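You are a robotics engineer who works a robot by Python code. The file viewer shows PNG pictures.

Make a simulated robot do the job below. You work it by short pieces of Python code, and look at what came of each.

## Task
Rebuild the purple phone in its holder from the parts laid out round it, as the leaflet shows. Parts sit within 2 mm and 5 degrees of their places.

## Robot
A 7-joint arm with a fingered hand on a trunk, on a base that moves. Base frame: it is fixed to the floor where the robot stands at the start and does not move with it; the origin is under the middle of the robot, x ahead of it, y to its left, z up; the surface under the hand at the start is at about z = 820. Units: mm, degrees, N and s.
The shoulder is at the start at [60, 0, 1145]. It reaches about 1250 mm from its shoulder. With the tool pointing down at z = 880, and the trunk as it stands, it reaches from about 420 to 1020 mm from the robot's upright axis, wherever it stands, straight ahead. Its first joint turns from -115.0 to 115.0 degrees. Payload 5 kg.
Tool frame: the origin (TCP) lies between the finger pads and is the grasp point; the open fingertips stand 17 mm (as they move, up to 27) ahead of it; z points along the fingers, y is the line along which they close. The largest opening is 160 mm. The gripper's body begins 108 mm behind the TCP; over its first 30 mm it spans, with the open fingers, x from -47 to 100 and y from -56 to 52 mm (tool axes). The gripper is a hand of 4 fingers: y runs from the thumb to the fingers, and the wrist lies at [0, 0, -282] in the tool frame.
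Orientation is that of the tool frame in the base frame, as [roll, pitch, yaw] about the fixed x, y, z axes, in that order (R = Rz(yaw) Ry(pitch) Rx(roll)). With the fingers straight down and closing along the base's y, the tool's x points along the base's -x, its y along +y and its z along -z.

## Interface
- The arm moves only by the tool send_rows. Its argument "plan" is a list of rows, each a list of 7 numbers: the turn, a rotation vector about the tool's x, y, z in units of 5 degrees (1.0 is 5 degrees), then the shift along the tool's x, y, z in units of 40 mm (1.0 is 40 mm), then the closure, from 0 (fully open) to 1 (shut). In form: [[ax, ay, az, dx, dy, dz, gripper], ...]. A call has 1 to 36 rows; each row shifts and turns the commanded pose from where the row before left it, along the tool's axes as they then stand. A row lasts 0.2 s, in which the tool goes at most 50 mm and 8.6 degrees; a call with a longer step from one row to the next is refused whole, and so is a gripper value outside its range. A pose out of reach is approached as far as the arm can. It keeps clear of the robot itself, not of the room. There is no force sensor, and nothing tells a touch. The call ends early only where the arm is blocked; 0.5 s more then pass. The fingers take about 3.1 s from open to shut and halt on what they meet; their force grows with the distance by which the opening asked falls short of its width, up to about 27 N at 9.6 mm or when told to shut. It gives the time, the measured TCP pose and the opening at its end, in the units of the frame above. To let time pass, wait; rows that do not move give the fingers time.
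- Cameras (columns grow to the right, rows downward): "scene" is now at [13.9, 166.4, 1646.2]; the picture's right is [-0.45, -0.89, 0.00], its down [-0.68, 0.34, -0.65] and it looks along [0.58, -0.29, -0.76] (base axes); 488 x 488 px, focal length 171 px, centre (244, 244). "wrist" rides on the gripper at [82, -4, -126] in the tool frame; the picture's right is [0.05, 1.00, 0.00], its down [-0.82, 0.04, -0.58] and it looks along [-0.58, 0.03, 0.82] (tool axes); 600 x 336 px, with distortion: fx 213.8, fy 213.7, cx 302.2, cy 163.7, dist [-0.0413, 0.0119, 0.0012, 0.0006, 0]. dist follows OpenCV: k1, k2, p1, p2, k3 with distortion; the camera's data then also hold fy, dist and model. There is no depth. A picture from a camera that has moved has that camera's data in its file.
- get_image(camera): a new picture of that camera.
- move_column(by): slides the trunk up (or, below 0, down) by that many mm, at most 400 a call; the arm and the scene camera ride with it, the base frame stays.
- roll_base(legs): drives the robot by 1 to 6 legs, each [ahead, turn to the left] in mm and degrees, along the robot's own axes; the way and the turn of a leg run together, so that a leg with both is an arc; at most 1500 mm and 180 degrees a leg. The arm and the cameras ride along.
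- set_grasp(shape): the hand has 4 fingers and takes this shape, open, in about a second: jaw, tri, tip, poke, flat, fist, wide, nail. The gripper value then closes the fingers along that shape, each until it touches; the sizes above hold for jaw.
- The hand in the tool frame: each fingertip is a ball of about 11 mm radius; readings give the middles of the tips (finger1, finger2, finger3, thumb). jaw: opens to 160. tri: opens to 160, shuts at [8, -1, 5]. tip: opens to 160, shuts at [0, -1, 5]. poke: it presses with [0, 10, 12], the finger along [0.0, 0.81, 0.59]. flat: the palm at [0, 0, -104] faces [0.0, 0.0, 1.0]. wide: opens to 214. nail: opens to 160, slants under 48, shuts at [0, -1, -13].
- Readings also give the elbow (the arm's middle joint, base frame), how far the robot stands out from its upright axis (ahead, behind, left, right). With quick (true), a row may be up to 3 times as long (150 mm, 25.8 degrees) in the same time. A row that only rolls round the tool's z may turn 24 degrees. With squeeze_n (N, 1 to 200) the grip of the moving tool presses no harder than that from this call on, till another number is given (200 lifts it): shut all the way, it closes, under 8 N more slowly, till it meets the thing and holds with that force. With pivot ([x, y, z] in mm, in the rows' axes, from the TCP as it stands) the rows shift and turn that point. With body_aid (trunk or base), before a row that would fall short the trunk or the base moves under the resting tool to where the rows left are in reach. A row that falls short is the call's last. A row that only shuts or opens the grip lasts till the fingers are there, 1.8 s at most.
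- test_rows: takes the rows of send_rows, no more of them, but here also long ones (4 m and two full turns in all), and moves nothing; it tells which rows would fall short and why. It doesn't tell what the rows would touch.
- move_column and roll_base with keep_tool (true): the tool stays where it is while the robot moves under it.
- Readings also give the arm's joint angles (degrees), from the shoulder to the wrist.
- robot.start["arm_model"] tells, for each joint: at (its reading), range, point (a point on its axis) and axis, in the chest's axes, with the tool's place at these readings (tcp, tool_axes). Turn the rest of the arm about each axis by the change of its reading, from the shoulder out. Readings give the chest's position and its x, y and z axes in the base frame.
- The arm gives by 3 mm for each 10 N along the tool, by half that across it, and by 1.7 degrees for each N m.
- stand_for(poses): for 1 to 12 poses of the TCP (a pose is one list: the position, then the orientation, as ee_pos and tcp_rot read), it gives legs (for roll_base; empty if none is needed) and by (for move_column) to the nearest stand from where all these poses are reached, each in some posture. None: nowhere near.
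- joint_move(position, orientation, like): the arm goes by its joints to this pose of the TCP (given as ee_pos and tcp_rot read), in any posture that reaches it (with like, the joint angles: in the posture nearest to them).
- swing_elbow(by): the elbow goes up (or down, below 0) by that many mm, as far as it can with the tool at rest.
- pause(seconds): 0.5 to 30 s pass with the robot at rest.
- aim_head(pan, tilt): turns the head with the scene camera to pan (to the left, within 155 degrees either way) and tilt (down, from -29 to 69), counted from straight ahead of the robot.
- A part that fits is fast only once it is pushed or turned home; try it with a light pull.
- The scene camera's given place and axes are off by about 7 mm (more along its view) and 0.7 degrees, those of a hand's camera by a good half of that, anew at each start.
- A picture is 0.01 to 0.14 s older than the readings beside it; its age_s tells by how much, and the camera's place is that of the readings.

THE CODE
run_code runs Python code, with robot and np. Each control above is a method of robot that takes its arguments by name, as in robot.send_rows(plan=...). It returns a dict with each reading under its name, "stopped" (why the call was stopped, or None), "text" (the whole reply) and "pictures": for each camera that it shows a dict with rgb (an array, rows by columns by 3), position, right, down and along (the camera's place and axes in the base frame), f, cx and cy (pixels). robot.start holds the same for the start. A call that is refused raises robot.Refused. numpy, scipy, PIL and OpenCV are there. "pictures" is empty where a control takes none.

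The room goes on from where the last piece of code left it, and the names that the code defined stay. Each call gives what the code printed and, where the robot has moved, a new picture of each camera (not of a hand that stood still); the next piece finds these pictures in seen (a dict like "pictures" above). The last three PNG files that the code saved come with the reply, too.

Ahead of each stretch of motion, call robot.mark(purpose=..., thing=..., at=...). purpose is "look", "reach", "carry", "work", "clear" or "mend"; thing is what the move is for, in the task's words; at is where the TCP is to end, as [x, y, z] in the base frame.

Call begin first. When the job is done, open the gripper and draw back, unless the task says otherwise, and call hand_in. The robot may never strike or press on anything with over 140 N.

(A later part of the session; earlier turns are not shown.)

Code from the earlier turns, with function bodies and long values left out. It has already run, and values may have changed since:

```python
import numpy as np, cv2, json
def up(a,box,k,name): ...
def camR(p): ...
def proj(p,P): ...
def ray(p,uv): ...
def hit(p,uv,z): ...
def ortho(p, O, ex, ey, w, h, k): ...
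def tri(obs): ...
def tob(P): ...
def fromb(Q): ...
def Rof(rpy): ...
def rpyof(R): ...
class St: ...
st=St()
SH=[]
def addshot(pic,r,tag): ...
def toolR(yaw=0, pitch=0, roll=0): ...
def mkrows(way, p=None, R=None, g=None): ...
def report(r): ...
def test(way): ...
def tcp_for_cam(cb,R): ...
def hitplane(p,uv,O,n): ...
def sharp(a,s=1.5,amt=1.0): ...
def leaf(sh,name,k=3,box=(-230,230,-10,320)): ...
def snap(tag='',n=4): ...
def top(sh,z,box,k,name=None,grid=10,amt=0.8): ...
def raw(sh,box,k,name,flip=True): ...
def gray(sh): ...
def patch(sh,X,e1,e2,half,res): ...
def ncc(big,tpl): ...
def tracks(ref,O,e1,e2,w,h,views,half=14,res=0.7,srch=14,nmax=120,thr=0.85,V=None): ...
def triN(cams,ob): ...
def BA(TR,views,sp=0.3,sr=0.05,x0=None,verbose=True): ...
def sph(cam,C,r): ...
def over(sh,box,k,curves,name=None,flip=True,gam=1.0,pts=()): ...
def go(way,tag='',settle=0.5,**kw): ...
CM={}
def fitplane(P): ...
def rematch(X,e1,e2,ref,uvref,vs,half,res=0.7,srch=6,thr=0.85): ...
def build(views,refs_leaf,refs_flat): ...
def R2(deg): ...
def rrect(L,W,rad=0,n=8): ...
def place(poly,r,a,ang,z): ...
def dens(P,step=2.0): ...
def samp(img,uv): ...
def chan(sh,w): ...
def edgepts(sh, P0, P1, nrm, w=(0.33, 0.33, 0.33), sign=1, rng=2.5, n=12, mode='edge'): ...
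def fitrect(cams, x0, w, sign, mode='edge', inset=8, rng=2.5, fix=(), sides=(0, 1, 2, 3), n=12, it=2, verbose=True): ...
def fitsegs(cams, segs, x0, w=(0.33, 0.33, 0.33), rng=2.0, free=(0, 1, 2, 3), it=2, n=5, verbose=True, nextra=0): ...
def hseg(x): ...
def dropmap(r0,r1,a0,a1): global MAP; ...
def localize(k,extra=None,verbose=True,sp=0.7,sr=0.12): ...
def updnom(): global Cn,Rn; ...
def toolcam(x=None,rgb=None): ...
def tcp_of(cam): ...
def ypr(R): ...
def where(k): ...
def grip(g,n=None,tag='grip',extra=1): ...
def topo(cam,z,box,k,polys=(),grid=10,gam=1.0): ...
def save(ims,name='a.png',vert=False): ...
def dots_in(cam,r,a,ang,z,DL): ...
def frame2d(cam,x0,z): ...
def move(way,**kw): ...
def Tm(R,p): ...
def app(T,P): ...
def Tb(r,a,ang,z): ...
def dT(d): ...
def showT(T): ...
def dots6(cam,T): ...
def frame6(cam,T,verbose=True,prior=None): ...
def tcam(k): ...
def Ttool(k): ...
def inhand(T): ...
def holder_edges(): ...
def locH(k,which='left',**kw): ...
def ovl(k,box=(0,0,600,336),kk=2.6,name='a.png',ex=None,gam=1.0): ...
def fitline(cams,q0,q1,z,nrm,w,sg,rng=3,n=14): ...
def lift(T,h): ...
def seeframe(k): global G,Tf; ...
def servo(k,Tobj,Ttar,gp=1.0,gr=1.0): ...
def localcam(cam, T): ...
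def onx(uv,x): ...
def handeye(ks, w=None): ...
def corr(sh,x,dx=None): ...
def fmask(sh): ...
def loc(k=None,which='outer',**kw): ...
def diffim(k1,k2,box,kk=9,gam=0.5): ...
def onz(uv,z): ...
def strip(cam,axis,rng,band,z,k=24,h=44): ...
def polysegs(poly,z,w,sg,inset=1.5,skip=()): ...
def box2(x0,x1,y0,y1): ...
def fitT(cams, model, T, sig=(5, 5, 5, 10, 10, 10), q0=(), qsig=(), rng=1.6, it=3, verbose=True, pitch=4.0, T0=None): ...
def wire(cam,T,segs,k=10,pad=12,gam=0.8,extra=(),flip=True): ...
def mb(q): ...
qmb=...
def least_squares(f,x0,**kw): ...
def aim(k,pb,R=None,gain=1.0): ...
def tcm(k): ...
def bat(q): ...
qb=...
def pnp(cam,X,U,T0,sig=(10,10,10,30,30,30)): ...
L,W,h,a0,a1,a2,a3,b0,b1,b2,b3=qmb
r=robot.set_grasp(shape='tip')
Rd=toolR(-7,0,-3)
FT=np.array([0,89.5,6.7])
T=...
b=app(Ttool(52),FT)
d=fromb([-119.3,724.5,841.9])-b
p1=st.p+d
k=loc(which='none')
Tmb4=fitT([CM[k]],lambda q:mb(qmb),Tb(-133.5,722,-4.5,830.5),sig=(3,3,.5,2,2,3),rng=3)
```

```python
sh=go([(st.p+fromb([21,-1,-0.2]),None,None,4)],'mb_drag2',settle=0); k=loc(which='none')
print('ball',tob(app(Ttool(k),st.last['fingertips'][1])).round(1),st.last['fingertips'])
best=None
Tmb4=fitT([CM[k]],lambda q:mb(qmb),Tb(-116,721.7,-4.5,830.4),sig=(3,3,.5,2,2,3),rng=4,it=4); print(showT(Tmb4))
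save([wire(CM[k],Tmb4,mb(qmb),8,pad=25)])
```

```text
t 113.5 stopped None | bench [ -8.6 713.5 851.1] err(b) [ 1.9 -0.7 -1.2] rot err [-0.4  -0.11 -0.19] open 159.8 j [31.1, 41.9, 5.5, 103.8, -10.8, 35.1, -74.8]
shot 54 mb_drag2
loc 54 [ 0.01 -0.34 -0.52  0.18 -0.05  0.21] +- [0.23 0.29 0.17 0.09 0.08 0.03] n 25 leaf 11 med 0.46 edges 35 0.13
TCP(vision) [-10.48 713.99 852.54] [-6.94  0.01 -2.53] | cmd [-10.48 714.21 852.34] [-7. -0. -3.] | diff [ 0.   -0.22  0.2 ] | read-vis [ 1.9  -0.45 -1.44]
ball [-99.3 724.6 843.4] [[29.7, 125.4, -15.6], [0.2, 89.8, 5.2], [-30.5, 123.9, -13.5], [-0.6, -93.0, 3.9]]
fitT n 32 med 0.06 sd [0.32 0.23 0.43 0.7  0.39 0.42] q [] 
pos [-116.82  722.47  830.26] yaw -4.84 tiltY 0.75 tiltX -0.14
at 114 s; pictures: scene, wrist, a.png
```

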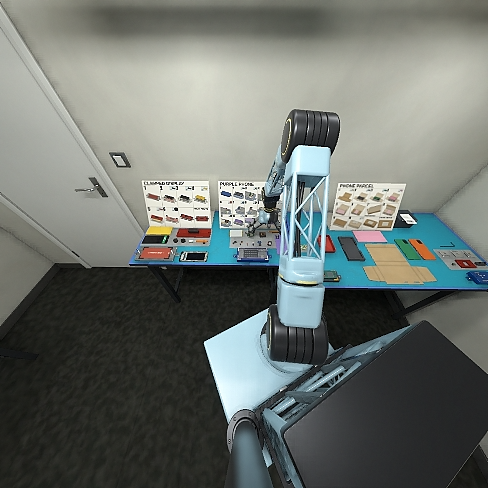

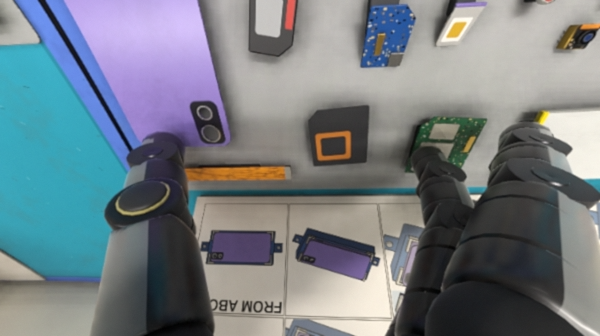

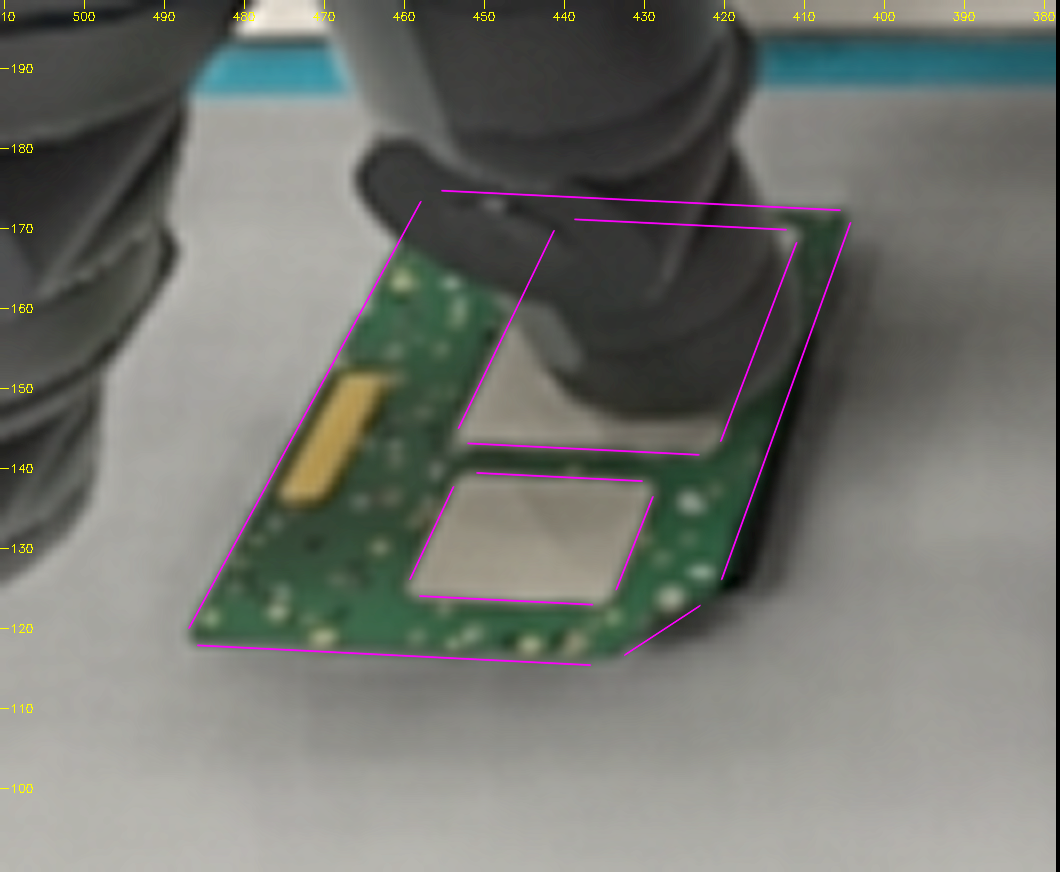

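```python
robot.mark(purpose='reach',thing='main board',at=fromb([-117.5,723.5,840]).tolist())
Rg=toolR(-5,0.2,0)
sh=go([(st.p+[0,0,12],None,None,6),(fromb([-117.5,723.8,862]),Rg,0.66,8),(fromb([-117.5,723.8,852]),Rg,0.70,4)],'mb3_hover'); print(st.last['fingertips']); k=loc(which='none')
Tmb4=fitT([CM[k]],lambda q:mb(qmb),Tmb4,sig=(3,3,.3,1,1,3)); print(showT(Tmb4))
cur=[(sph(toolcam(),st.last['fingertips'][1],11),(0,255,0)),(sph(toolcam(),st.last['fingertips'][3],13),(0,255,0))]
over(sh,(170,90,430,210),6,cur,'a.png',gam=0.7);
```

```text
t 118.3 stopped None | bench [-116.   723.2  851.7] err(b) [ 1.5 -0.6 -0.3] rot err [ 0.2 -0.1 -0.2] open 48.6 j [24.0, 42.8, 6.9, 101.7, -8.5, 35.8, -70.6]
shot 55 mb3_hover
[[29.3, 122.9, -12.6], [0.1, 33.8, 6.0], [-30.6, 124.6, -14.9], [0.3, -36.9, 4.3]]
loc 55 [-1.3  -0.14 -0.41  0.04  0.11  0.24] +- [0.2  0.26 0.12 0.08 0.05 0.03] n 11 leaf 4 med 0.61 edges 34 0.12
TCP(vision) [-118.21  723.36  852.82] [-4.89  0.33 -0.02] | cmd [-117.5  723.8  852. ] [-5.   0.2  0. ] | diff [-0.71 -0.44  0.82] | read-vis [ 2.21 -0.13 -1.12]
fitT n 68 med 0.15 sd [0.04 0.12 0.2  0.25 0.46 0.17] q [] 
pos [-116.14  722.21  830.12] yaw -4.03 tiltY 0.26 tiltX 0.29
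at 118 s; pictures: scene, wrist, a.png
```

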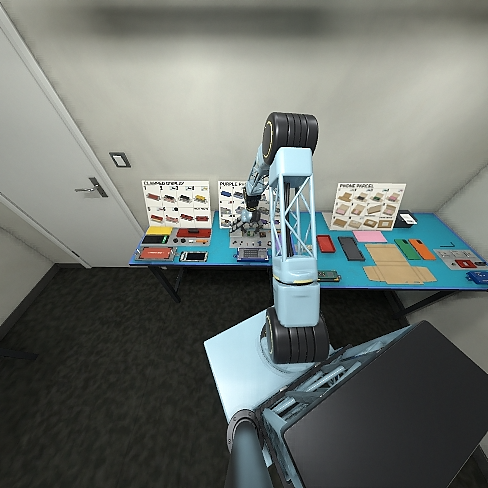

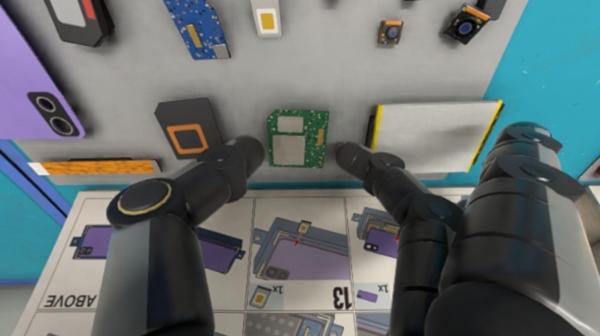

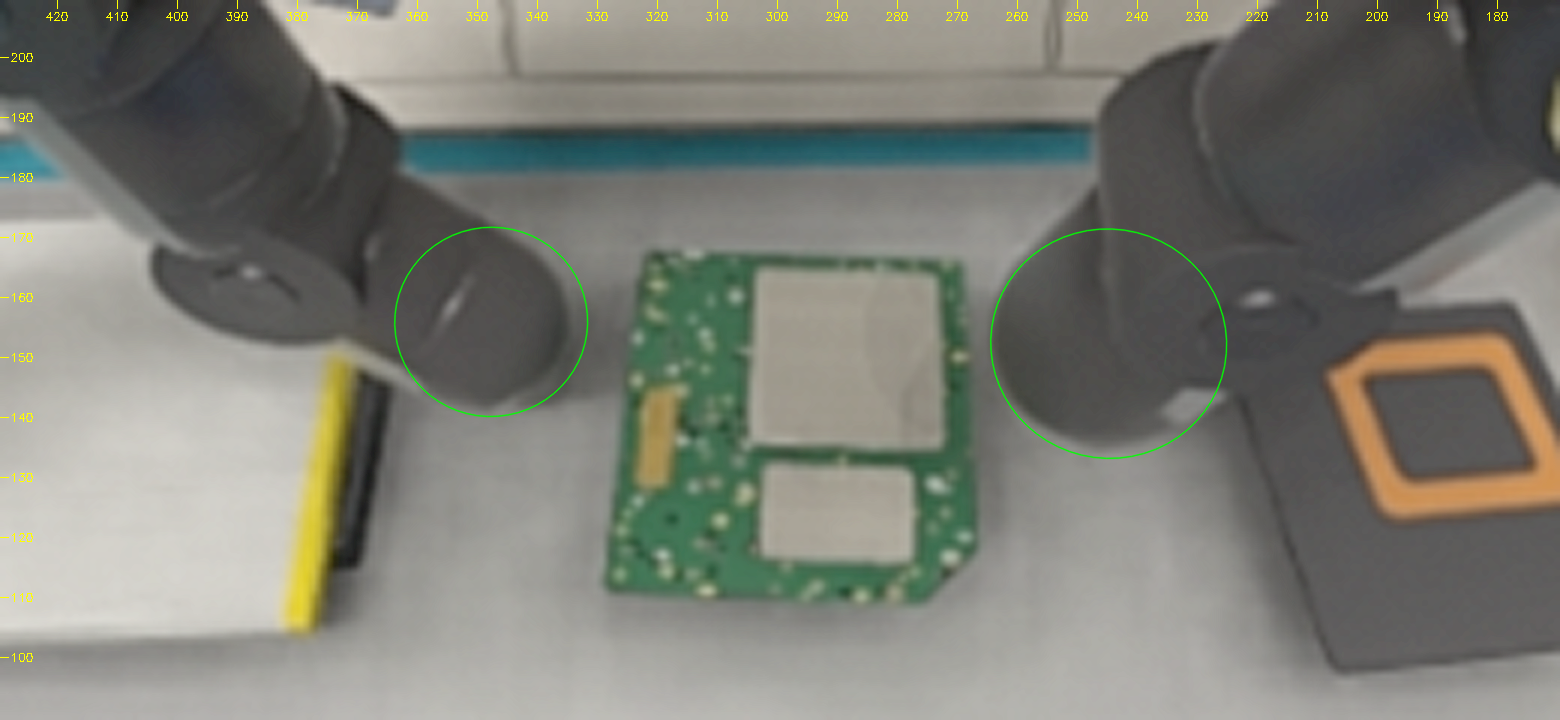

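```python
p,R=aim(55,[-117.3,723.4,839.7],toolR(-4.2,0.2,0))
sh=go([(p+[0,0,5],R,None,8),(p,None,None,2.6)],'mb3_low'); print(st.last['fingertips']); k=loc(which='none')
Tmb4=fitT([CM[k]],lambda q:mb(qmb),Tmb4,sig=(3,3,.3,1,1,3)); print(showT(Tmb4)); print(inhand(np.linalg.inv(Ttool(k))@Tmb4))
```

```text
t 120.0 stopped None | bench [-115.8  723.1  840.2] err(b) [ 0.8 -0.7  1.3] rot err [ 0.02 -0.23  0.09] open 48.6 j [24.2, 44.0, 7.1, 101.5, -8.7, 34.8, -71.1]
shot 56 mb3_low
[[29.3, 122.9, -12.6], [0.1, 33.8, 6.0], [-30.6, 124.6, -14.9], [0.3, -36.9, 4.3]]
loc 56 [-1.25 -1.22 -0.19  0.11  0.06  0.14] +- [0.19 0.22 0.1  0.07 0.05 0.03] n 9 leaf 4 med 0.6 edges 39 0.07
TCP(vision) [-117.75  723.78  840.57] [-4.32  0.16  0.1 ] | cmd [-116.59  723.84  838.88] [-4.31  0.07  0.02] | diff [-1.16 -0.06  1.69] | read-vis [ 1.94 -0.69 -0.37]
fitT n 64 med 0.14 sd [0.04 0.12 0.2  0.23 0.41 0.16] q [] 
pos [-116.07  722.2   830.31] yaw -4.12 tiltY 0.32 tiltX 0.41
in tool: pos [ 1.48 -1.81 10.25] ang [-89.8    0.23   0.25]
at 120 s; pictures: scene, wrist
```

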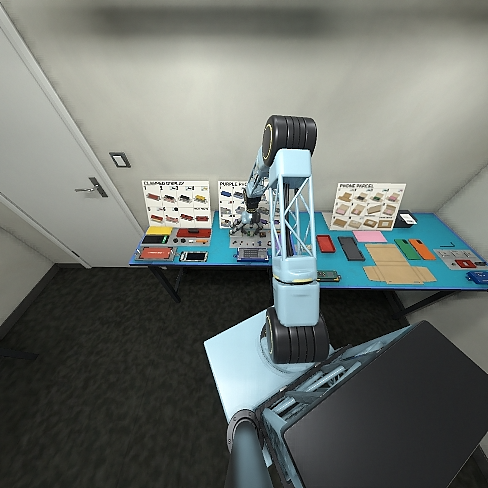

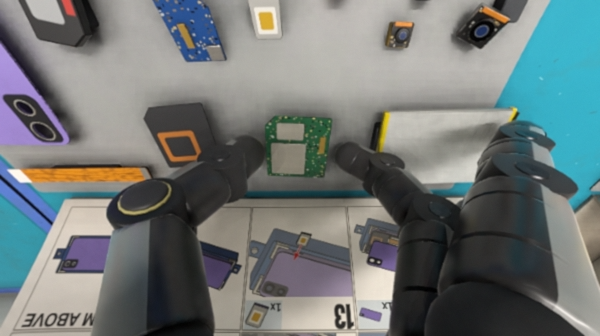

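```python
sh=grip(1.0,4,'mb3_grip',2); k=loc(which='none')
Gmb=fitT([tcm(k)],lambda q:mb(qmb),np.linalg.inv(Ttool(56))@Tmb4,sig=(2,2,2,5,5,3),rng=2.5); print(inhand(Gmb))
robot.mark(purpose='carry',thing='main board into the frame',at=fromb([-53,534,874]).tolist())
sh=go([(st.p+[0,0,7],None,None,2.5)],'mb3_lift',settle=0); print(st.last['fingertips']); k=loc(which='none')
Gmb=fitT([tcm(k)],lambda q:mb(qmb),Gmb,sig=(2,2,2,5,5,3),rng=2.5); print(inhand(Gmb))
save([over(SH[k-1],(220,100,380,200),7,[],gam=0.7),over(sh,(220,100,380,200),7,[],gam=0.7)],'a.png',True)
```

```text
t 120.9 stopped None | bench [-117.1  723.   840.9] err(b) [-0.5 -0.8  2. ] rot err [ 0.12 -0.33  0.09] open 37.9 j [24.1, 43.9, 7.0, 101.5, -8.8, 34.9, -71.0]
tips [[29.9, 121.9, -12.2], [-0.5, 31.3, 6.7], [-30.6, 124.6, -14.9], [-0.3, -32.4, 4.8]]
shot 57 mb3_grip
loc 57 [-0.98 -0.77 -0.84  0.02  0.09  0.14] +- [0.18 0.23 0.1  0.07 0.05 0.03] n 9 leaf 4 med 0.49 edges 38 0.09
TCP(vision) [-117.76  723.9   841.15] [-4.35  0.22  0.1 ] | cmd [-116.59  723.84  838.88] [-4.31  0.07  0.02] | diff [-1.17  0.06  2.27] | read-vis [ 0.65 -0.89 -0.25]
fitT n 56 med 0.15 sd [0.05 0.2  0.34 0.31 0.49 0.18] q [] 
in tool: pos [ 1.72  1.   10.9 ] ang [-88.99   0.09   0.12]
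t 122.0 stopped None | bench [-116.8  724.   844.7] err(b) [-0.2  0.2 -1.2] rot err [ 0.22 -0.33  0.09] open 33.3 j [24.1, 43.5, 7.0, 101.5, -8.8, 35.3, -71.0]
shot 58 mb3_lift
[[30.5, 107.4, -1.9], [-0.4, 23.4, 6.0], [-29.5, 107.3, -2.2], [-0.5, -27.6, 2.8]]
loc 58 [-0.35 -0.69  0.59  0.06  0.12  0.14] +- [0.22 0.24 0.12 0.07 0.06 0.03] n 11 leaf 4 med 0.66 edges 29 0.07
TCP(vision) [-117.55  724.39  846.09] [-4.34  0.2   0.01] | cmd [-116.59  723.84  845.88] [-4.31  0.07  0.02] | diff [-0.95  0.55  0.21] | read-vis [ 0.71 -0.35 -1.39]
fitT n 50 med 0.19 sd [0.06 0.2  0.35 0.33 0.71 0.29] q [] 
in tool: pos [ 2.01 -0.07 15.85] ang [-89.41  -0.31   0.29]
at 122 s; pictures: scene, wrist, a.png
```

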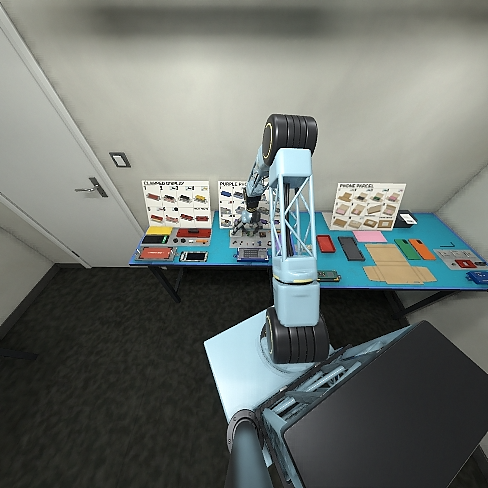

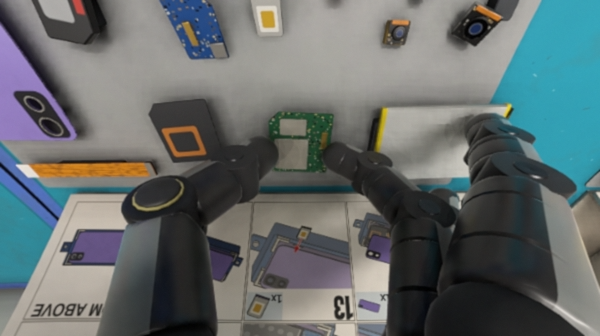

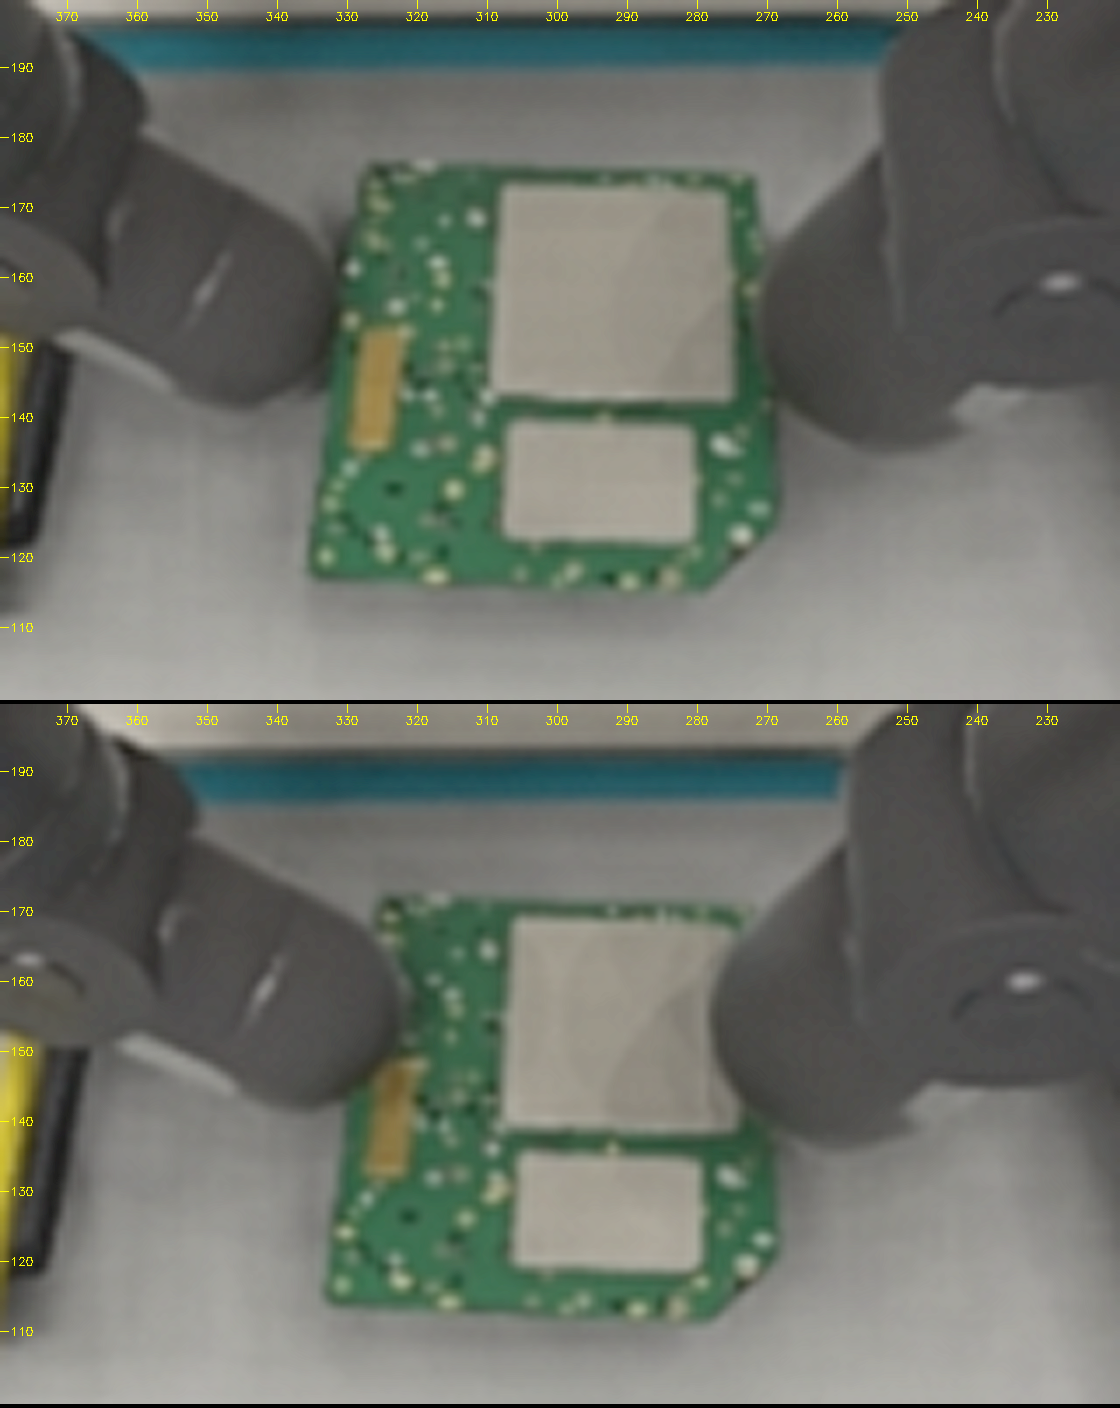

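```python
robot.mark(purpose='mend',thing='main board, grip it anew',at=fromb([-117.5,723.5,841]).tolist())
r=robot.send_rows(plan=[[0,0,0,0,0,0,0.70]]); st.g=0.70; st.last=r
sh=snap('mb4_open'); k=loc(which='none')
Tmb4=fitT([CM[k]],lambda q:mb(qmb),Tb(-118,722,-4,830.3),sig=(3,3,.3,1,1,3),rng=2.5); print(showT(Tmb4))
b=tob(Tmb4[:3,3]); p,R=aim(k,[b[0]-0.8,b[1]+1.3,b[2]+10.2])
sh=go([(p,None,None,2)],'mb4_low'); k=loc(which='none'); print(st.last['fingertips'])
Tmb4=fitT([CM[k]],lambda q:mb(qmb),Tmb4,sig=(3,3,.3,1,1,3),rng=2.5); print(inhand(np.linalg.inv(Ttool(k))@Tmb4))
```

```text
loc 59 [-0.14 -0.74  0.5   0.02  0.08  0.18] +- [0.2  0.25 0.12 0.07 0.05 0.03] n 10 leaf 4 med 0.85 edges 40 0.09
TCP(vision) [-117.55  724.37  845.86] [-4.4   0.21 -0.01] | cmd [-116.59  723.84  845.88] [-4.31  0.07  0.02] | diff [-0.95  0.53 -0.02] | read-vis [ 0.84 -0.38 -1.56]
fitT n 69 med 0.18 sd [0.04 0.12 0.2  0.25 0.46 0.17] q [] 
pos [-117.15  722.42  830.31] yaw -3.58 tiltY 0.20 tiltX 0.55
t 124.5 stopped None | bench [-115.8  722.   841.2] err(b) [ 1.2 -1.2  0.7] rot err [ 0.22 -0.23  0.09] open 48.1 j [24.0, 43.8, 7.0, 101.8, -8.8, 34.7, -70.9]
shot 60 mb4_low
loc 60 [-1.28 -0.11 -0.16  0.01 -0.09  0.21] +- [0.17 0.2  0.09 0.06 0.05 0.03] n 10 leaf 4 med 0.61 edges 39 0.09
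TCP(vision) [-117.64  722.42  841.  ] [-4.44  0.24 -0.02] | cmd [-117.    723.19  840.54] [-4.31  0.07  0.02] | diff [-0.64 -0.77  0.46] | read-vis [ 1.83 -0.44  0.2 ]
[[30.6, 124.4, -15.0], [0.2, 34.6, 6.4], [-29.8, 125.3, -15.1], [-0.2, -36.6, 3.9]]
fitT n 64 med 0.18 sd [0.04 0.12 0.2  0.24 0.44 0.16] q [] 
in tool: pos [-0.   -0.42 10.74] ang [-89.16   0.23   0.27]
at 125 s; pictures: scene, wrist
```

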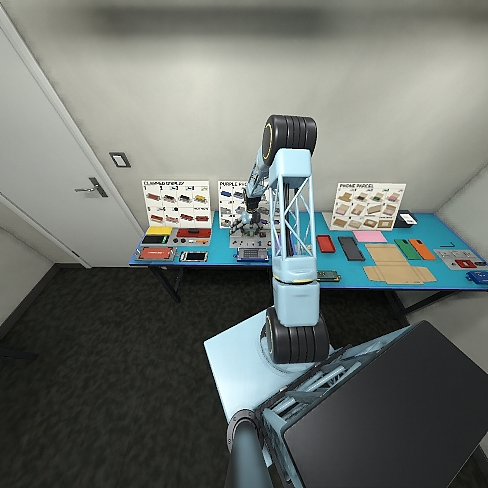

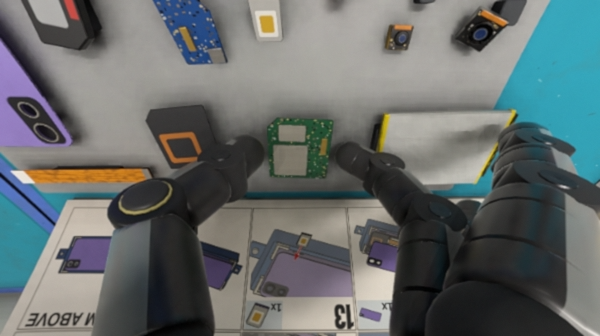

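```python
sh=grip(1.0,5,'mb4_g0',1); k0=loc(which='none',verbose=False)
ims=[over(sh,(220,105,380,195),6,[],gam=0.7)]
for i in range(2):
    r=robot.pause(seconds=0.7); st.last=r; print(r['t'],r['opening'],r['fingertips']); sh=snap('mb4_g'); k=loc(which='none',verbose=False)
    ims.append(over(sh,(220,105,380,195),6,[],gam=0.7))
Gmb=fitT([tcm(k)],lambda q:mb(qmb),np.linalg.inv(Ttool(60))@Tmb4,sig=(2,2,2,5,5,3),rng=2.5); print(inhand(Gmb))
save(ims,'a.png',True)
```

```text
t 125.8 stopped None | bench [-115.9  722.   841.7] err(b) [ 1.1 -1.2  1.2] rot err [ 0.22 -0.33  0.09] open 37.8 j [24.0, 43.8, 6.9, 101.8, -8.9, 34.8, -70.9]
tips [[30.0, 113.7, -5.8], [-0.9, 29.0, 5.6], [-29.9, 114.6, -7.5], [-0.3, -30.6, 4.7]]
shot 61 mb4_g0
TCP(vision) [-117.71  722.47  841.43] [-4.42  0.23 -0.03] | cmd [-117.    723.19  840.54] [-4.31  0.07  0.02] | diff [-0.71 -0.72  0.9 ] | read-vis [ 1.77 -0.45  0.27]
126.5 36.6 [[29.5, 105.1, -1.5], [-0.1, 27.4, 6.4], [-30.1, 101.3, 2.0], [-0.3, -30.6, 4.7]]
TCP(vision) [-118.24  722.57  842.65] [-4.45  0.08  0.26] | cmd [-117.    723.19  840.54] [-4.31  0.07  0.02] | diff [-1.24 -0.62  2.12] | read-vis [ 2.43 -0.59  1.25]
127.3 36.5 [[29.5, 105.1, -1.5], [0.4, 26.5, 5.3], [-29.7, 99.9, 1.8], [-0.3, -30.6, 4.7]]
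TCP(vision) [-118.24  722.65  842.92] [-4.5   0.05  0.38] | cmd [-117.    723.19  840.54] [-4.31  0.07  0.02] | diff [-1.24 -0.54  2.38] | read-vis [ 2.52 -0.62  1.08]
fitT n 51 med 0.13 sd [0.05 0.22 0.37 0.32 0.53 0.2 ] q [] 
in tool: pos [ 0.08 -0.3  12.93] ang [-89.05  -0.49   0.37]
at 127 s; pictures: scene, wrist, a.png
```

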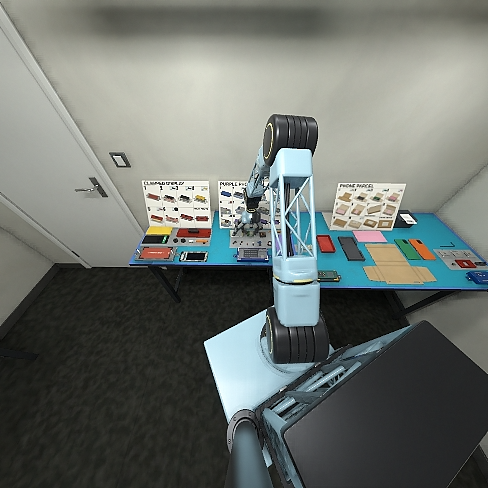

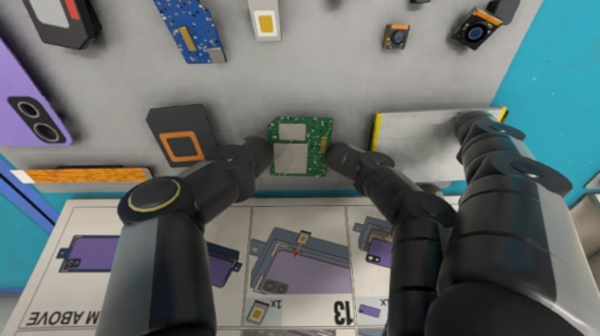

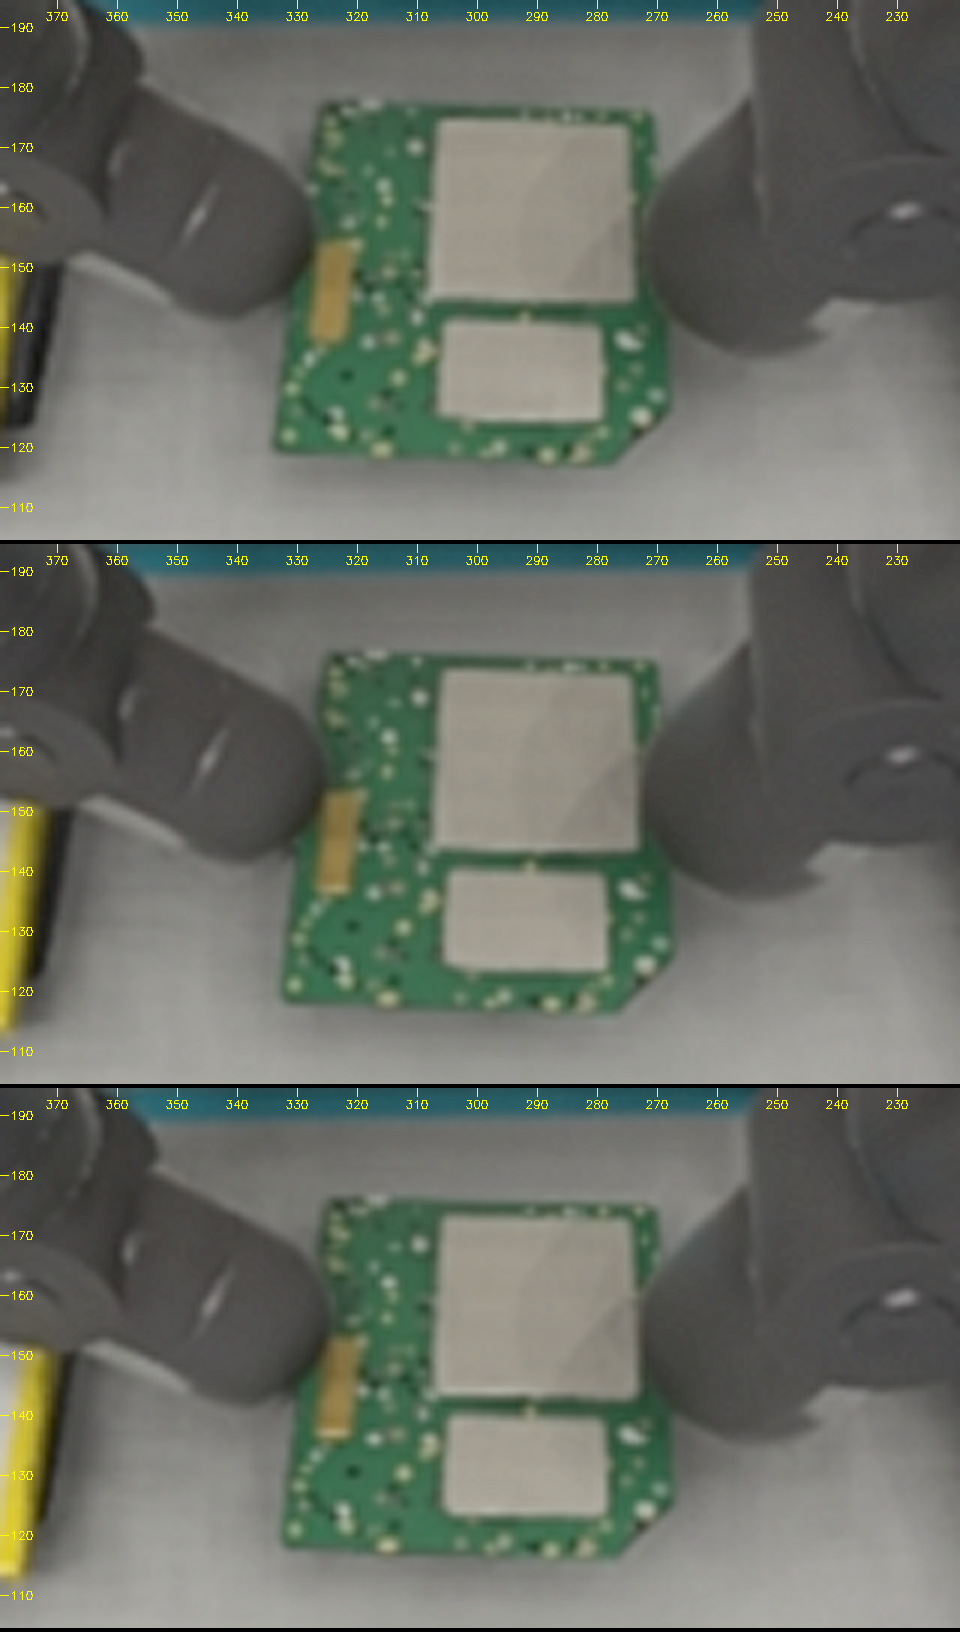

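```python
r=robot.send_rows(plan=[[0,0,0,0,0,0,0.72]]); st.g=0.72; r=robot.pause(seconds=0.5); st.last=r; print(r['fingertips'],r['opening'])
sh=snap('mb4_rel'); k=loc(which='none')
Tmb4=fitT([CM[k]],lambda q:mb(qmb),Tmb4,sig=(3,3,.3,1,1,3),rng=2.5); print(showT(Tmb4))
Tbat=fitT([CM[k]],lambda q:bat(qb),Tb(-209,723.3,1,834.8),sig=(3,3,.3,.5,.5,3),rng=3.5); print(showT(Tbat))
save([topo(CM[k],831,(-260,30,670,775),5.3),topo(CM[54],831.5,(-130,130,620,775),5.3)],'a.png',True)
```

```text
[[29.6, 106.1, -1.2], [-0.3, 30.4, 5.3], [-29.7, 99.9, 1.8], [-0.5, -35.6, 4.3]] 44.2
loc 64 [-0.54 -0.22 -0.18  0.09 -0.02  0.19] +- [0.2  0.22 0.1  0.07 0.05 0.03] n 10 leaf 4 med 0.71 edges 32 0.07
TCP(vision) [-117.85  722.45  842.12] [-4.48  0.12  0.51] | cmd [-117.    723.19  840.54] [-4.31  0.07  0.02] | diff [-0.85 -0.75  1.58] | read-vis [ 1.01 -0.2  -0.12]
fitT n 59 med 0.13 sd [0.04 0.13 0.21 0.23 0.44 0.17] q [] 
pos [-118.03  722.45  830.21] yaw -3.45 tiltY -0.09 tiltX 0.52
fitT n 24 med 0.24 sd [0.25 0.17 0.29 0.37 0.48 0.28] q [] 
pos [-210.43  722.96  834.75] yaw 1.65 tiltY -0.06 tiltX 0.00
at 129 s; pictures: scene, wrist, a.png
```

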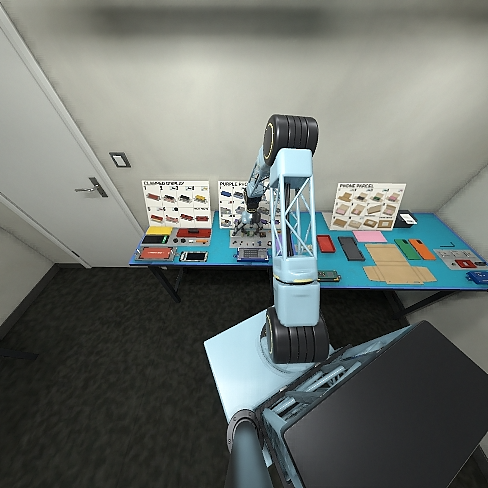

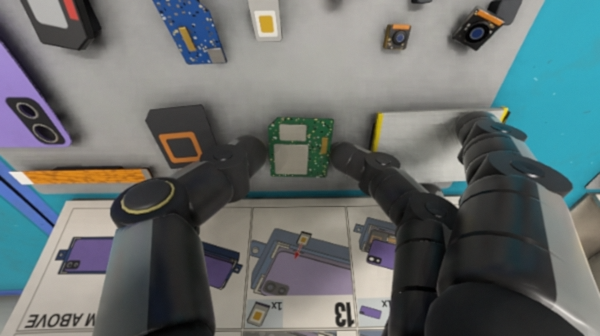

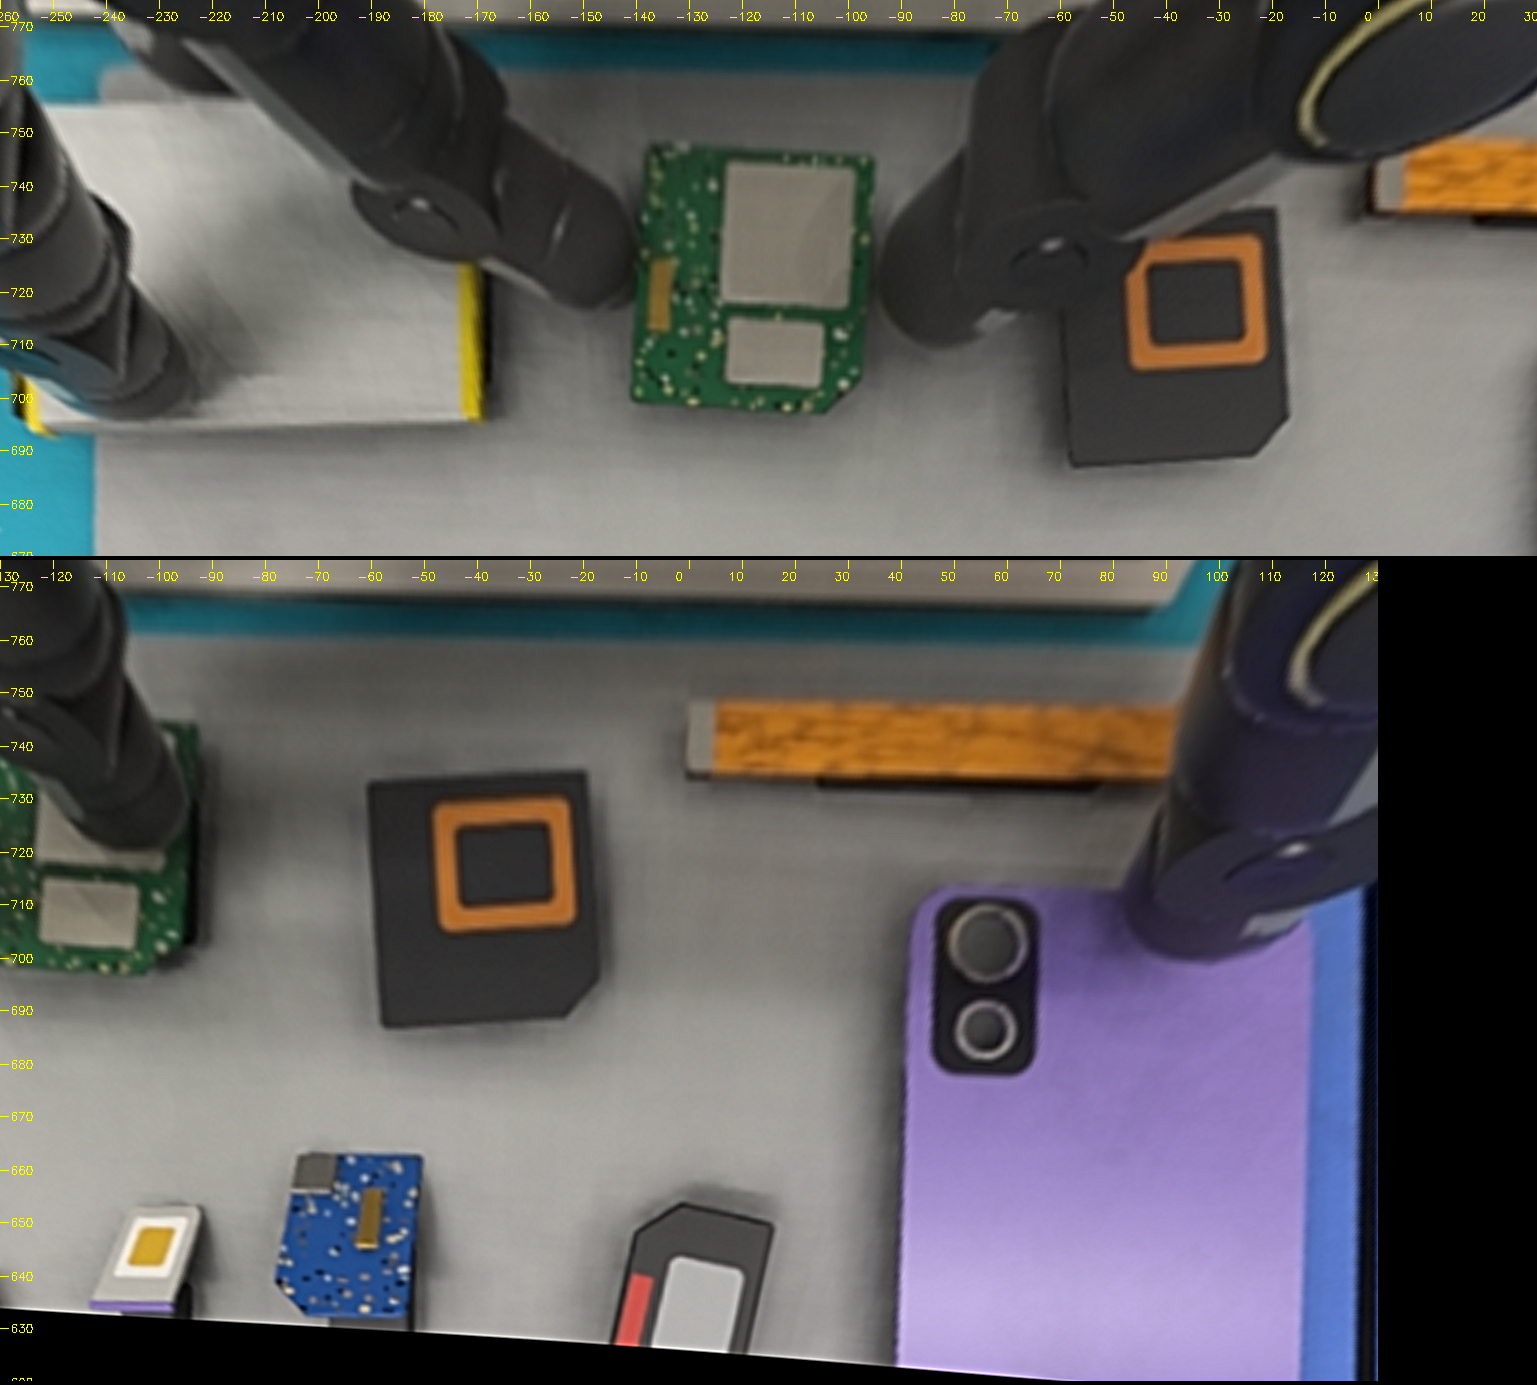

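```python
r=move([(st.p+[0,0,16],None,0.68,5)])
r=robot.set_grasp(shape='nail'); st.g=0; st.last=r
Rg=toolR(-5.0,-7.0,3.0)
r=move([(fromb([-117,723.5,858]),Rg,0.5,0.25)]) if False else None
sh=go([(fromb([-117,723.5,857]),Rg,0.72,8,0.7),(fromb([-117,723.5,838]),None,None,7)],'mb5_hover'); print(st.last['fingertips']); k=loc(which='none')
Tmb4=fitT([CM[k]],lambda q:mb(qmb),Tmb4,sig=(3,3,.3,.5,.5,3)); print(showT(Tmb4))
Tbat=fitT([CM[k]],lambda q:bat(qb),Tbat,sig=(3,3,.3,.5,.5,3),rng=3.5); print(showT(Tbat))
print(tob(app(Ttool(k),st.last['fingertips'])).round(1))
```

```text
t 135.4 stopped None | bench [-115.7  720.4  836. ] err(b) [ 1.3 -3.1 -2. ] rot err [ 0.09 -0.1   0.09] open 42.6 j [28.3, 47.1, 10.6, 96.4, -5.2, 43.5, -74.8]
shot 65 mb5_hover
[[30.6, 125.1, -14.7], [0.0, 32.9, -10.8], [-29.4, 125.2, -14.9], [0.2, -35.1, -14.3]]
loc 65 [-0.77  0.09 -0.84 -0.    0.07  0.2 ] +- [0.28 0.25 0.11 0.07 0.08 0.04] n 8 leaf 3 med 1.31 edges 38 0.07
TCP(vision) [-117.34  722.01  835.75] [-5.23 -7.07  3.05] | cmd [-117.   723.5  838. ] [-5. -7.  3.] | diff [-0.34 -1.49 -2.25] | read-vis [ 1.66 -1.64  0.25]
fitT n 66 med 0.16 sd [0.04 0.09 0.19 0.24 0.36 0.16] q [] 
pos [-118.08  722.31  830.14] yaw -3.62 tiltY -0.01 tiltX 0.49
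fitT n 34 med 0.28 sd [0.21 0.16 0.27 0.27 0.22 0.24] q [] 
pos [-212.27  727.75  834.25] yaw 5.57 tiltY -0.82 tiltX -1.36
[[-243.5  705.7  860.7]
 [-149.3  726.5  848.2]
 [-238.1  765.   853.5]
 [ -81.6  720.1  848.1]]
at 135 s; pictures: scene, wrist
```

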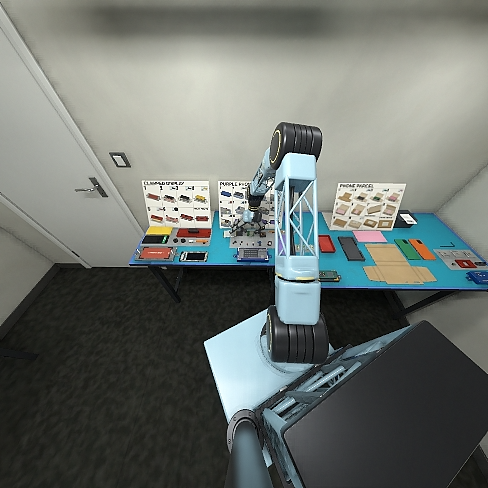

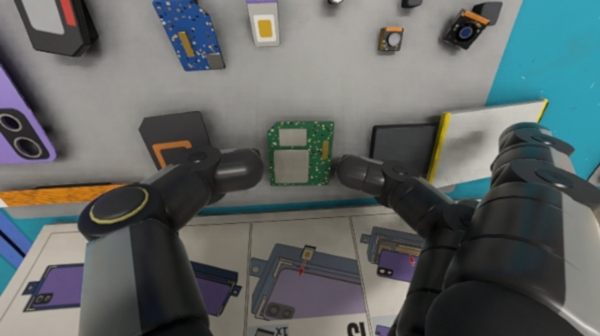

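```python
save([over(SH[65],(355,90,560,200),7.5,[],gam=0.7)])
```

```text
at 135 s; pictures: a.png
```

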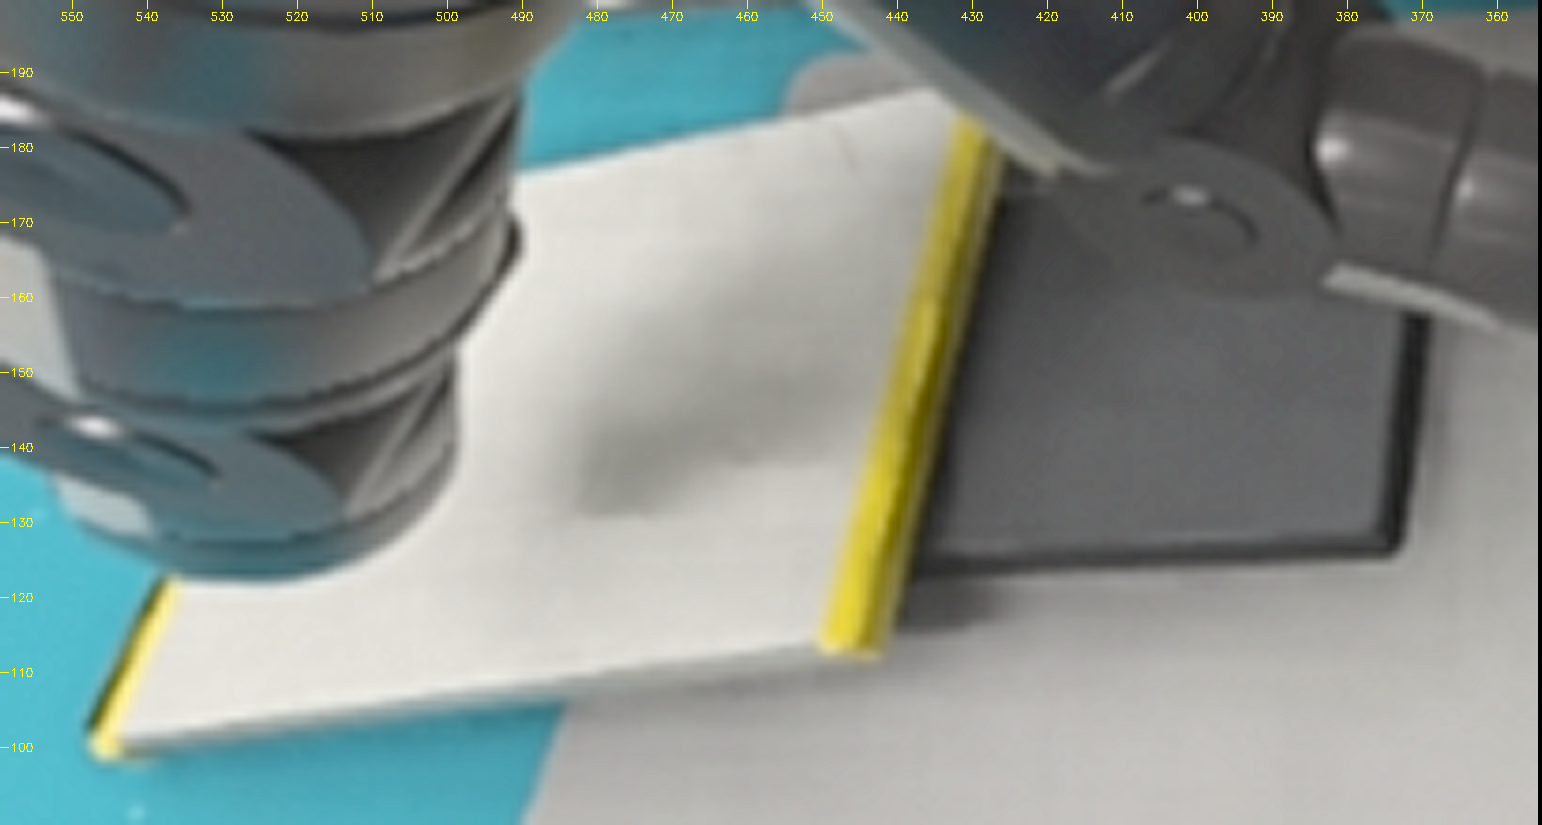

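```python
T=pnp(CM[65],[[42,-30,0],[38.2,-30,0],[-38.3,-30,0],[-42,-30,0],[36,30,0]],[[445,113],[450.5,113.5],[543.5,100.7],[547.5,100],[435,187.5]],Tb(-247,723,1,833))
print(showT(T))
Tbat=fitT([CM[65]],lambda q:bat(qb),T,sig=(3,3,1.5,2,3,3),rng=2); print(showT(Tbat)); print(tob(app(Tbat,np.c_[rrect(84,60),np.zeros(4)])).round(1))
print('stand',tob(hit(CM[65],[[375.5,129.5],[430,126.5],[372,158],[415,173.5]],829.6)).round(1))
save([wire(CM[65],Tbat,bat(qb),6,pad=25)])
```

```text
pnp res 0.605
pos [-258.2   726.32  826.97] yaw 2.02 tiltY -6.96 tiltX 0.94
fitT n 55 med 0.07 sd [0.51 0.2  0.38 0.25 0.25 0.16] q [] 
pos [-256.07  725.91  828.51] yaw 2.32 tiltY -7.19 tiltX -1.26
[[-215.6  757.6  833.1]
 [-298.8  754.2  822.6]
 [-296.6  694.3  823.9]
 [-213.3  697.6  834.4]]
stand [[-170.   707.   829.6]
 [-208.3  707.   829.6]
 [-170.   728.5  829.6]
 [-205.5  744.4  829.6]]
at 135 s; pictures: a.png
```

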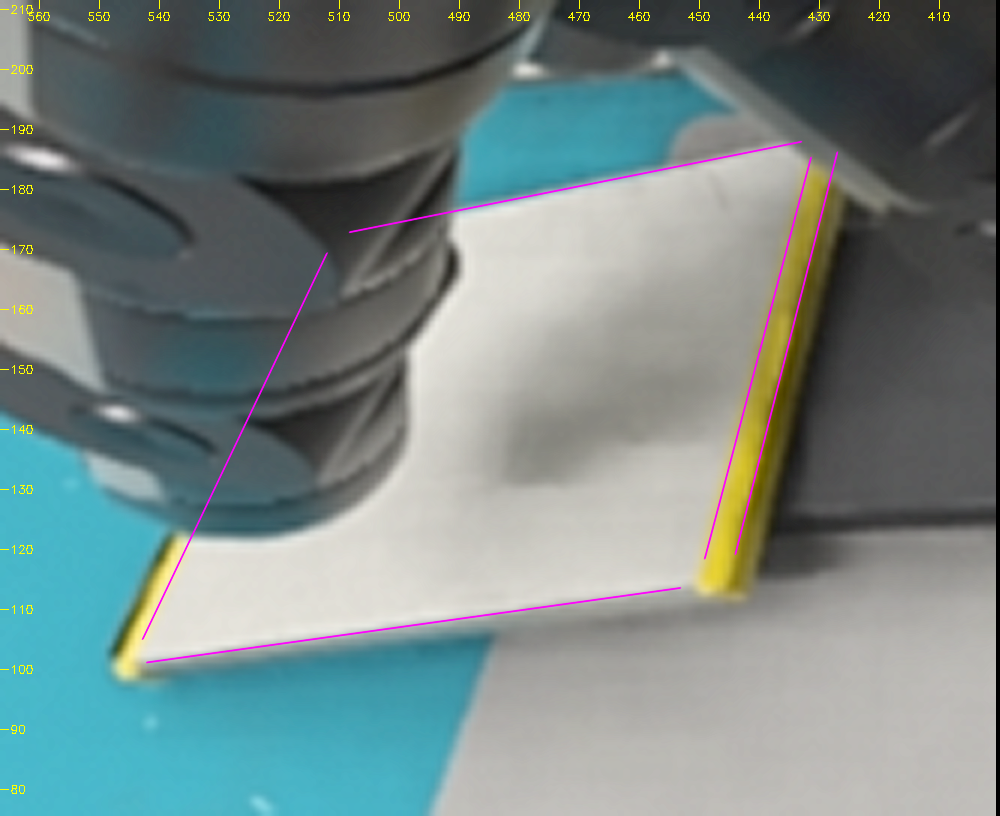

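```python
robot.mark(purpose='reach',thing='main board',at=fromb([-118.5,722.5,824]).tolist())
p,R=aim(65,[-118.4,722.6,823.2])
sh=go([(p+[0,0,5],None,None,7),(p,None,None,2.6)],'mb5_low'); k=loc(which='none')
Tmb4=fitT([CM[k]],lambda q:mb(qmb),Tmb4,sig=(3,3,.3,.5,.5,3)); print(showT(Tmb4)); print(inhand(np.linalg.inv(Ttool(k))@Tmb4))
print(tob(app(Ttool(k),st.last['fingertips'])).round(1))
over(sh,(190,110,400,210),7,[],'a.png',gam=0.7);
```

```text
t 137.2 stopped None | bench [-117.2  722.9  822.6] err(b) [ 0.9 -1.2 -2.8] rot err [ 0.09 -0.1   0.09] open 42.8 j [28.0, 48.2, 10.4, 96.1, -5.4, 42.8, -74.5]
shot 66 mb5_low
loc 66 [-0.5  -1.63 -0.11  0.14 -0.04  0.03] +- [0.26 0.24 0.12 0.08 0.08 0.03] n 5 leaf 3 med 0.61 edges 42 0.06
TCP(vision) [-118.95  722.79  824.48] [-5.17 -7.15  2.86] | cmd [-118.06  724.09  825.45] [-5. -7.  3.] | diff [-0.89 -1.3  -0.97] | read-vis [ 1.8   0.08 -1.88]
fitT n 61 med 0.15 sd [0.04 0.1  0.18 0.22 0.34 0.15] q [] 
pos [-117.96  722.18  830.34] yaw -3.59 tiltY 0.19 tiltX 0.56
in tool: pos [ 1.25 -0.76 -5.79] ang [-88.41  -2.87   7.63]
[[-245.2  706.3  849. ]
 [-151.   727.2  836.8]
 [-239.9  765.7  841.8]
 [ -83.2  720.9  836.9]]
at 137 s; pictures: scene, wrist, a.png
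```

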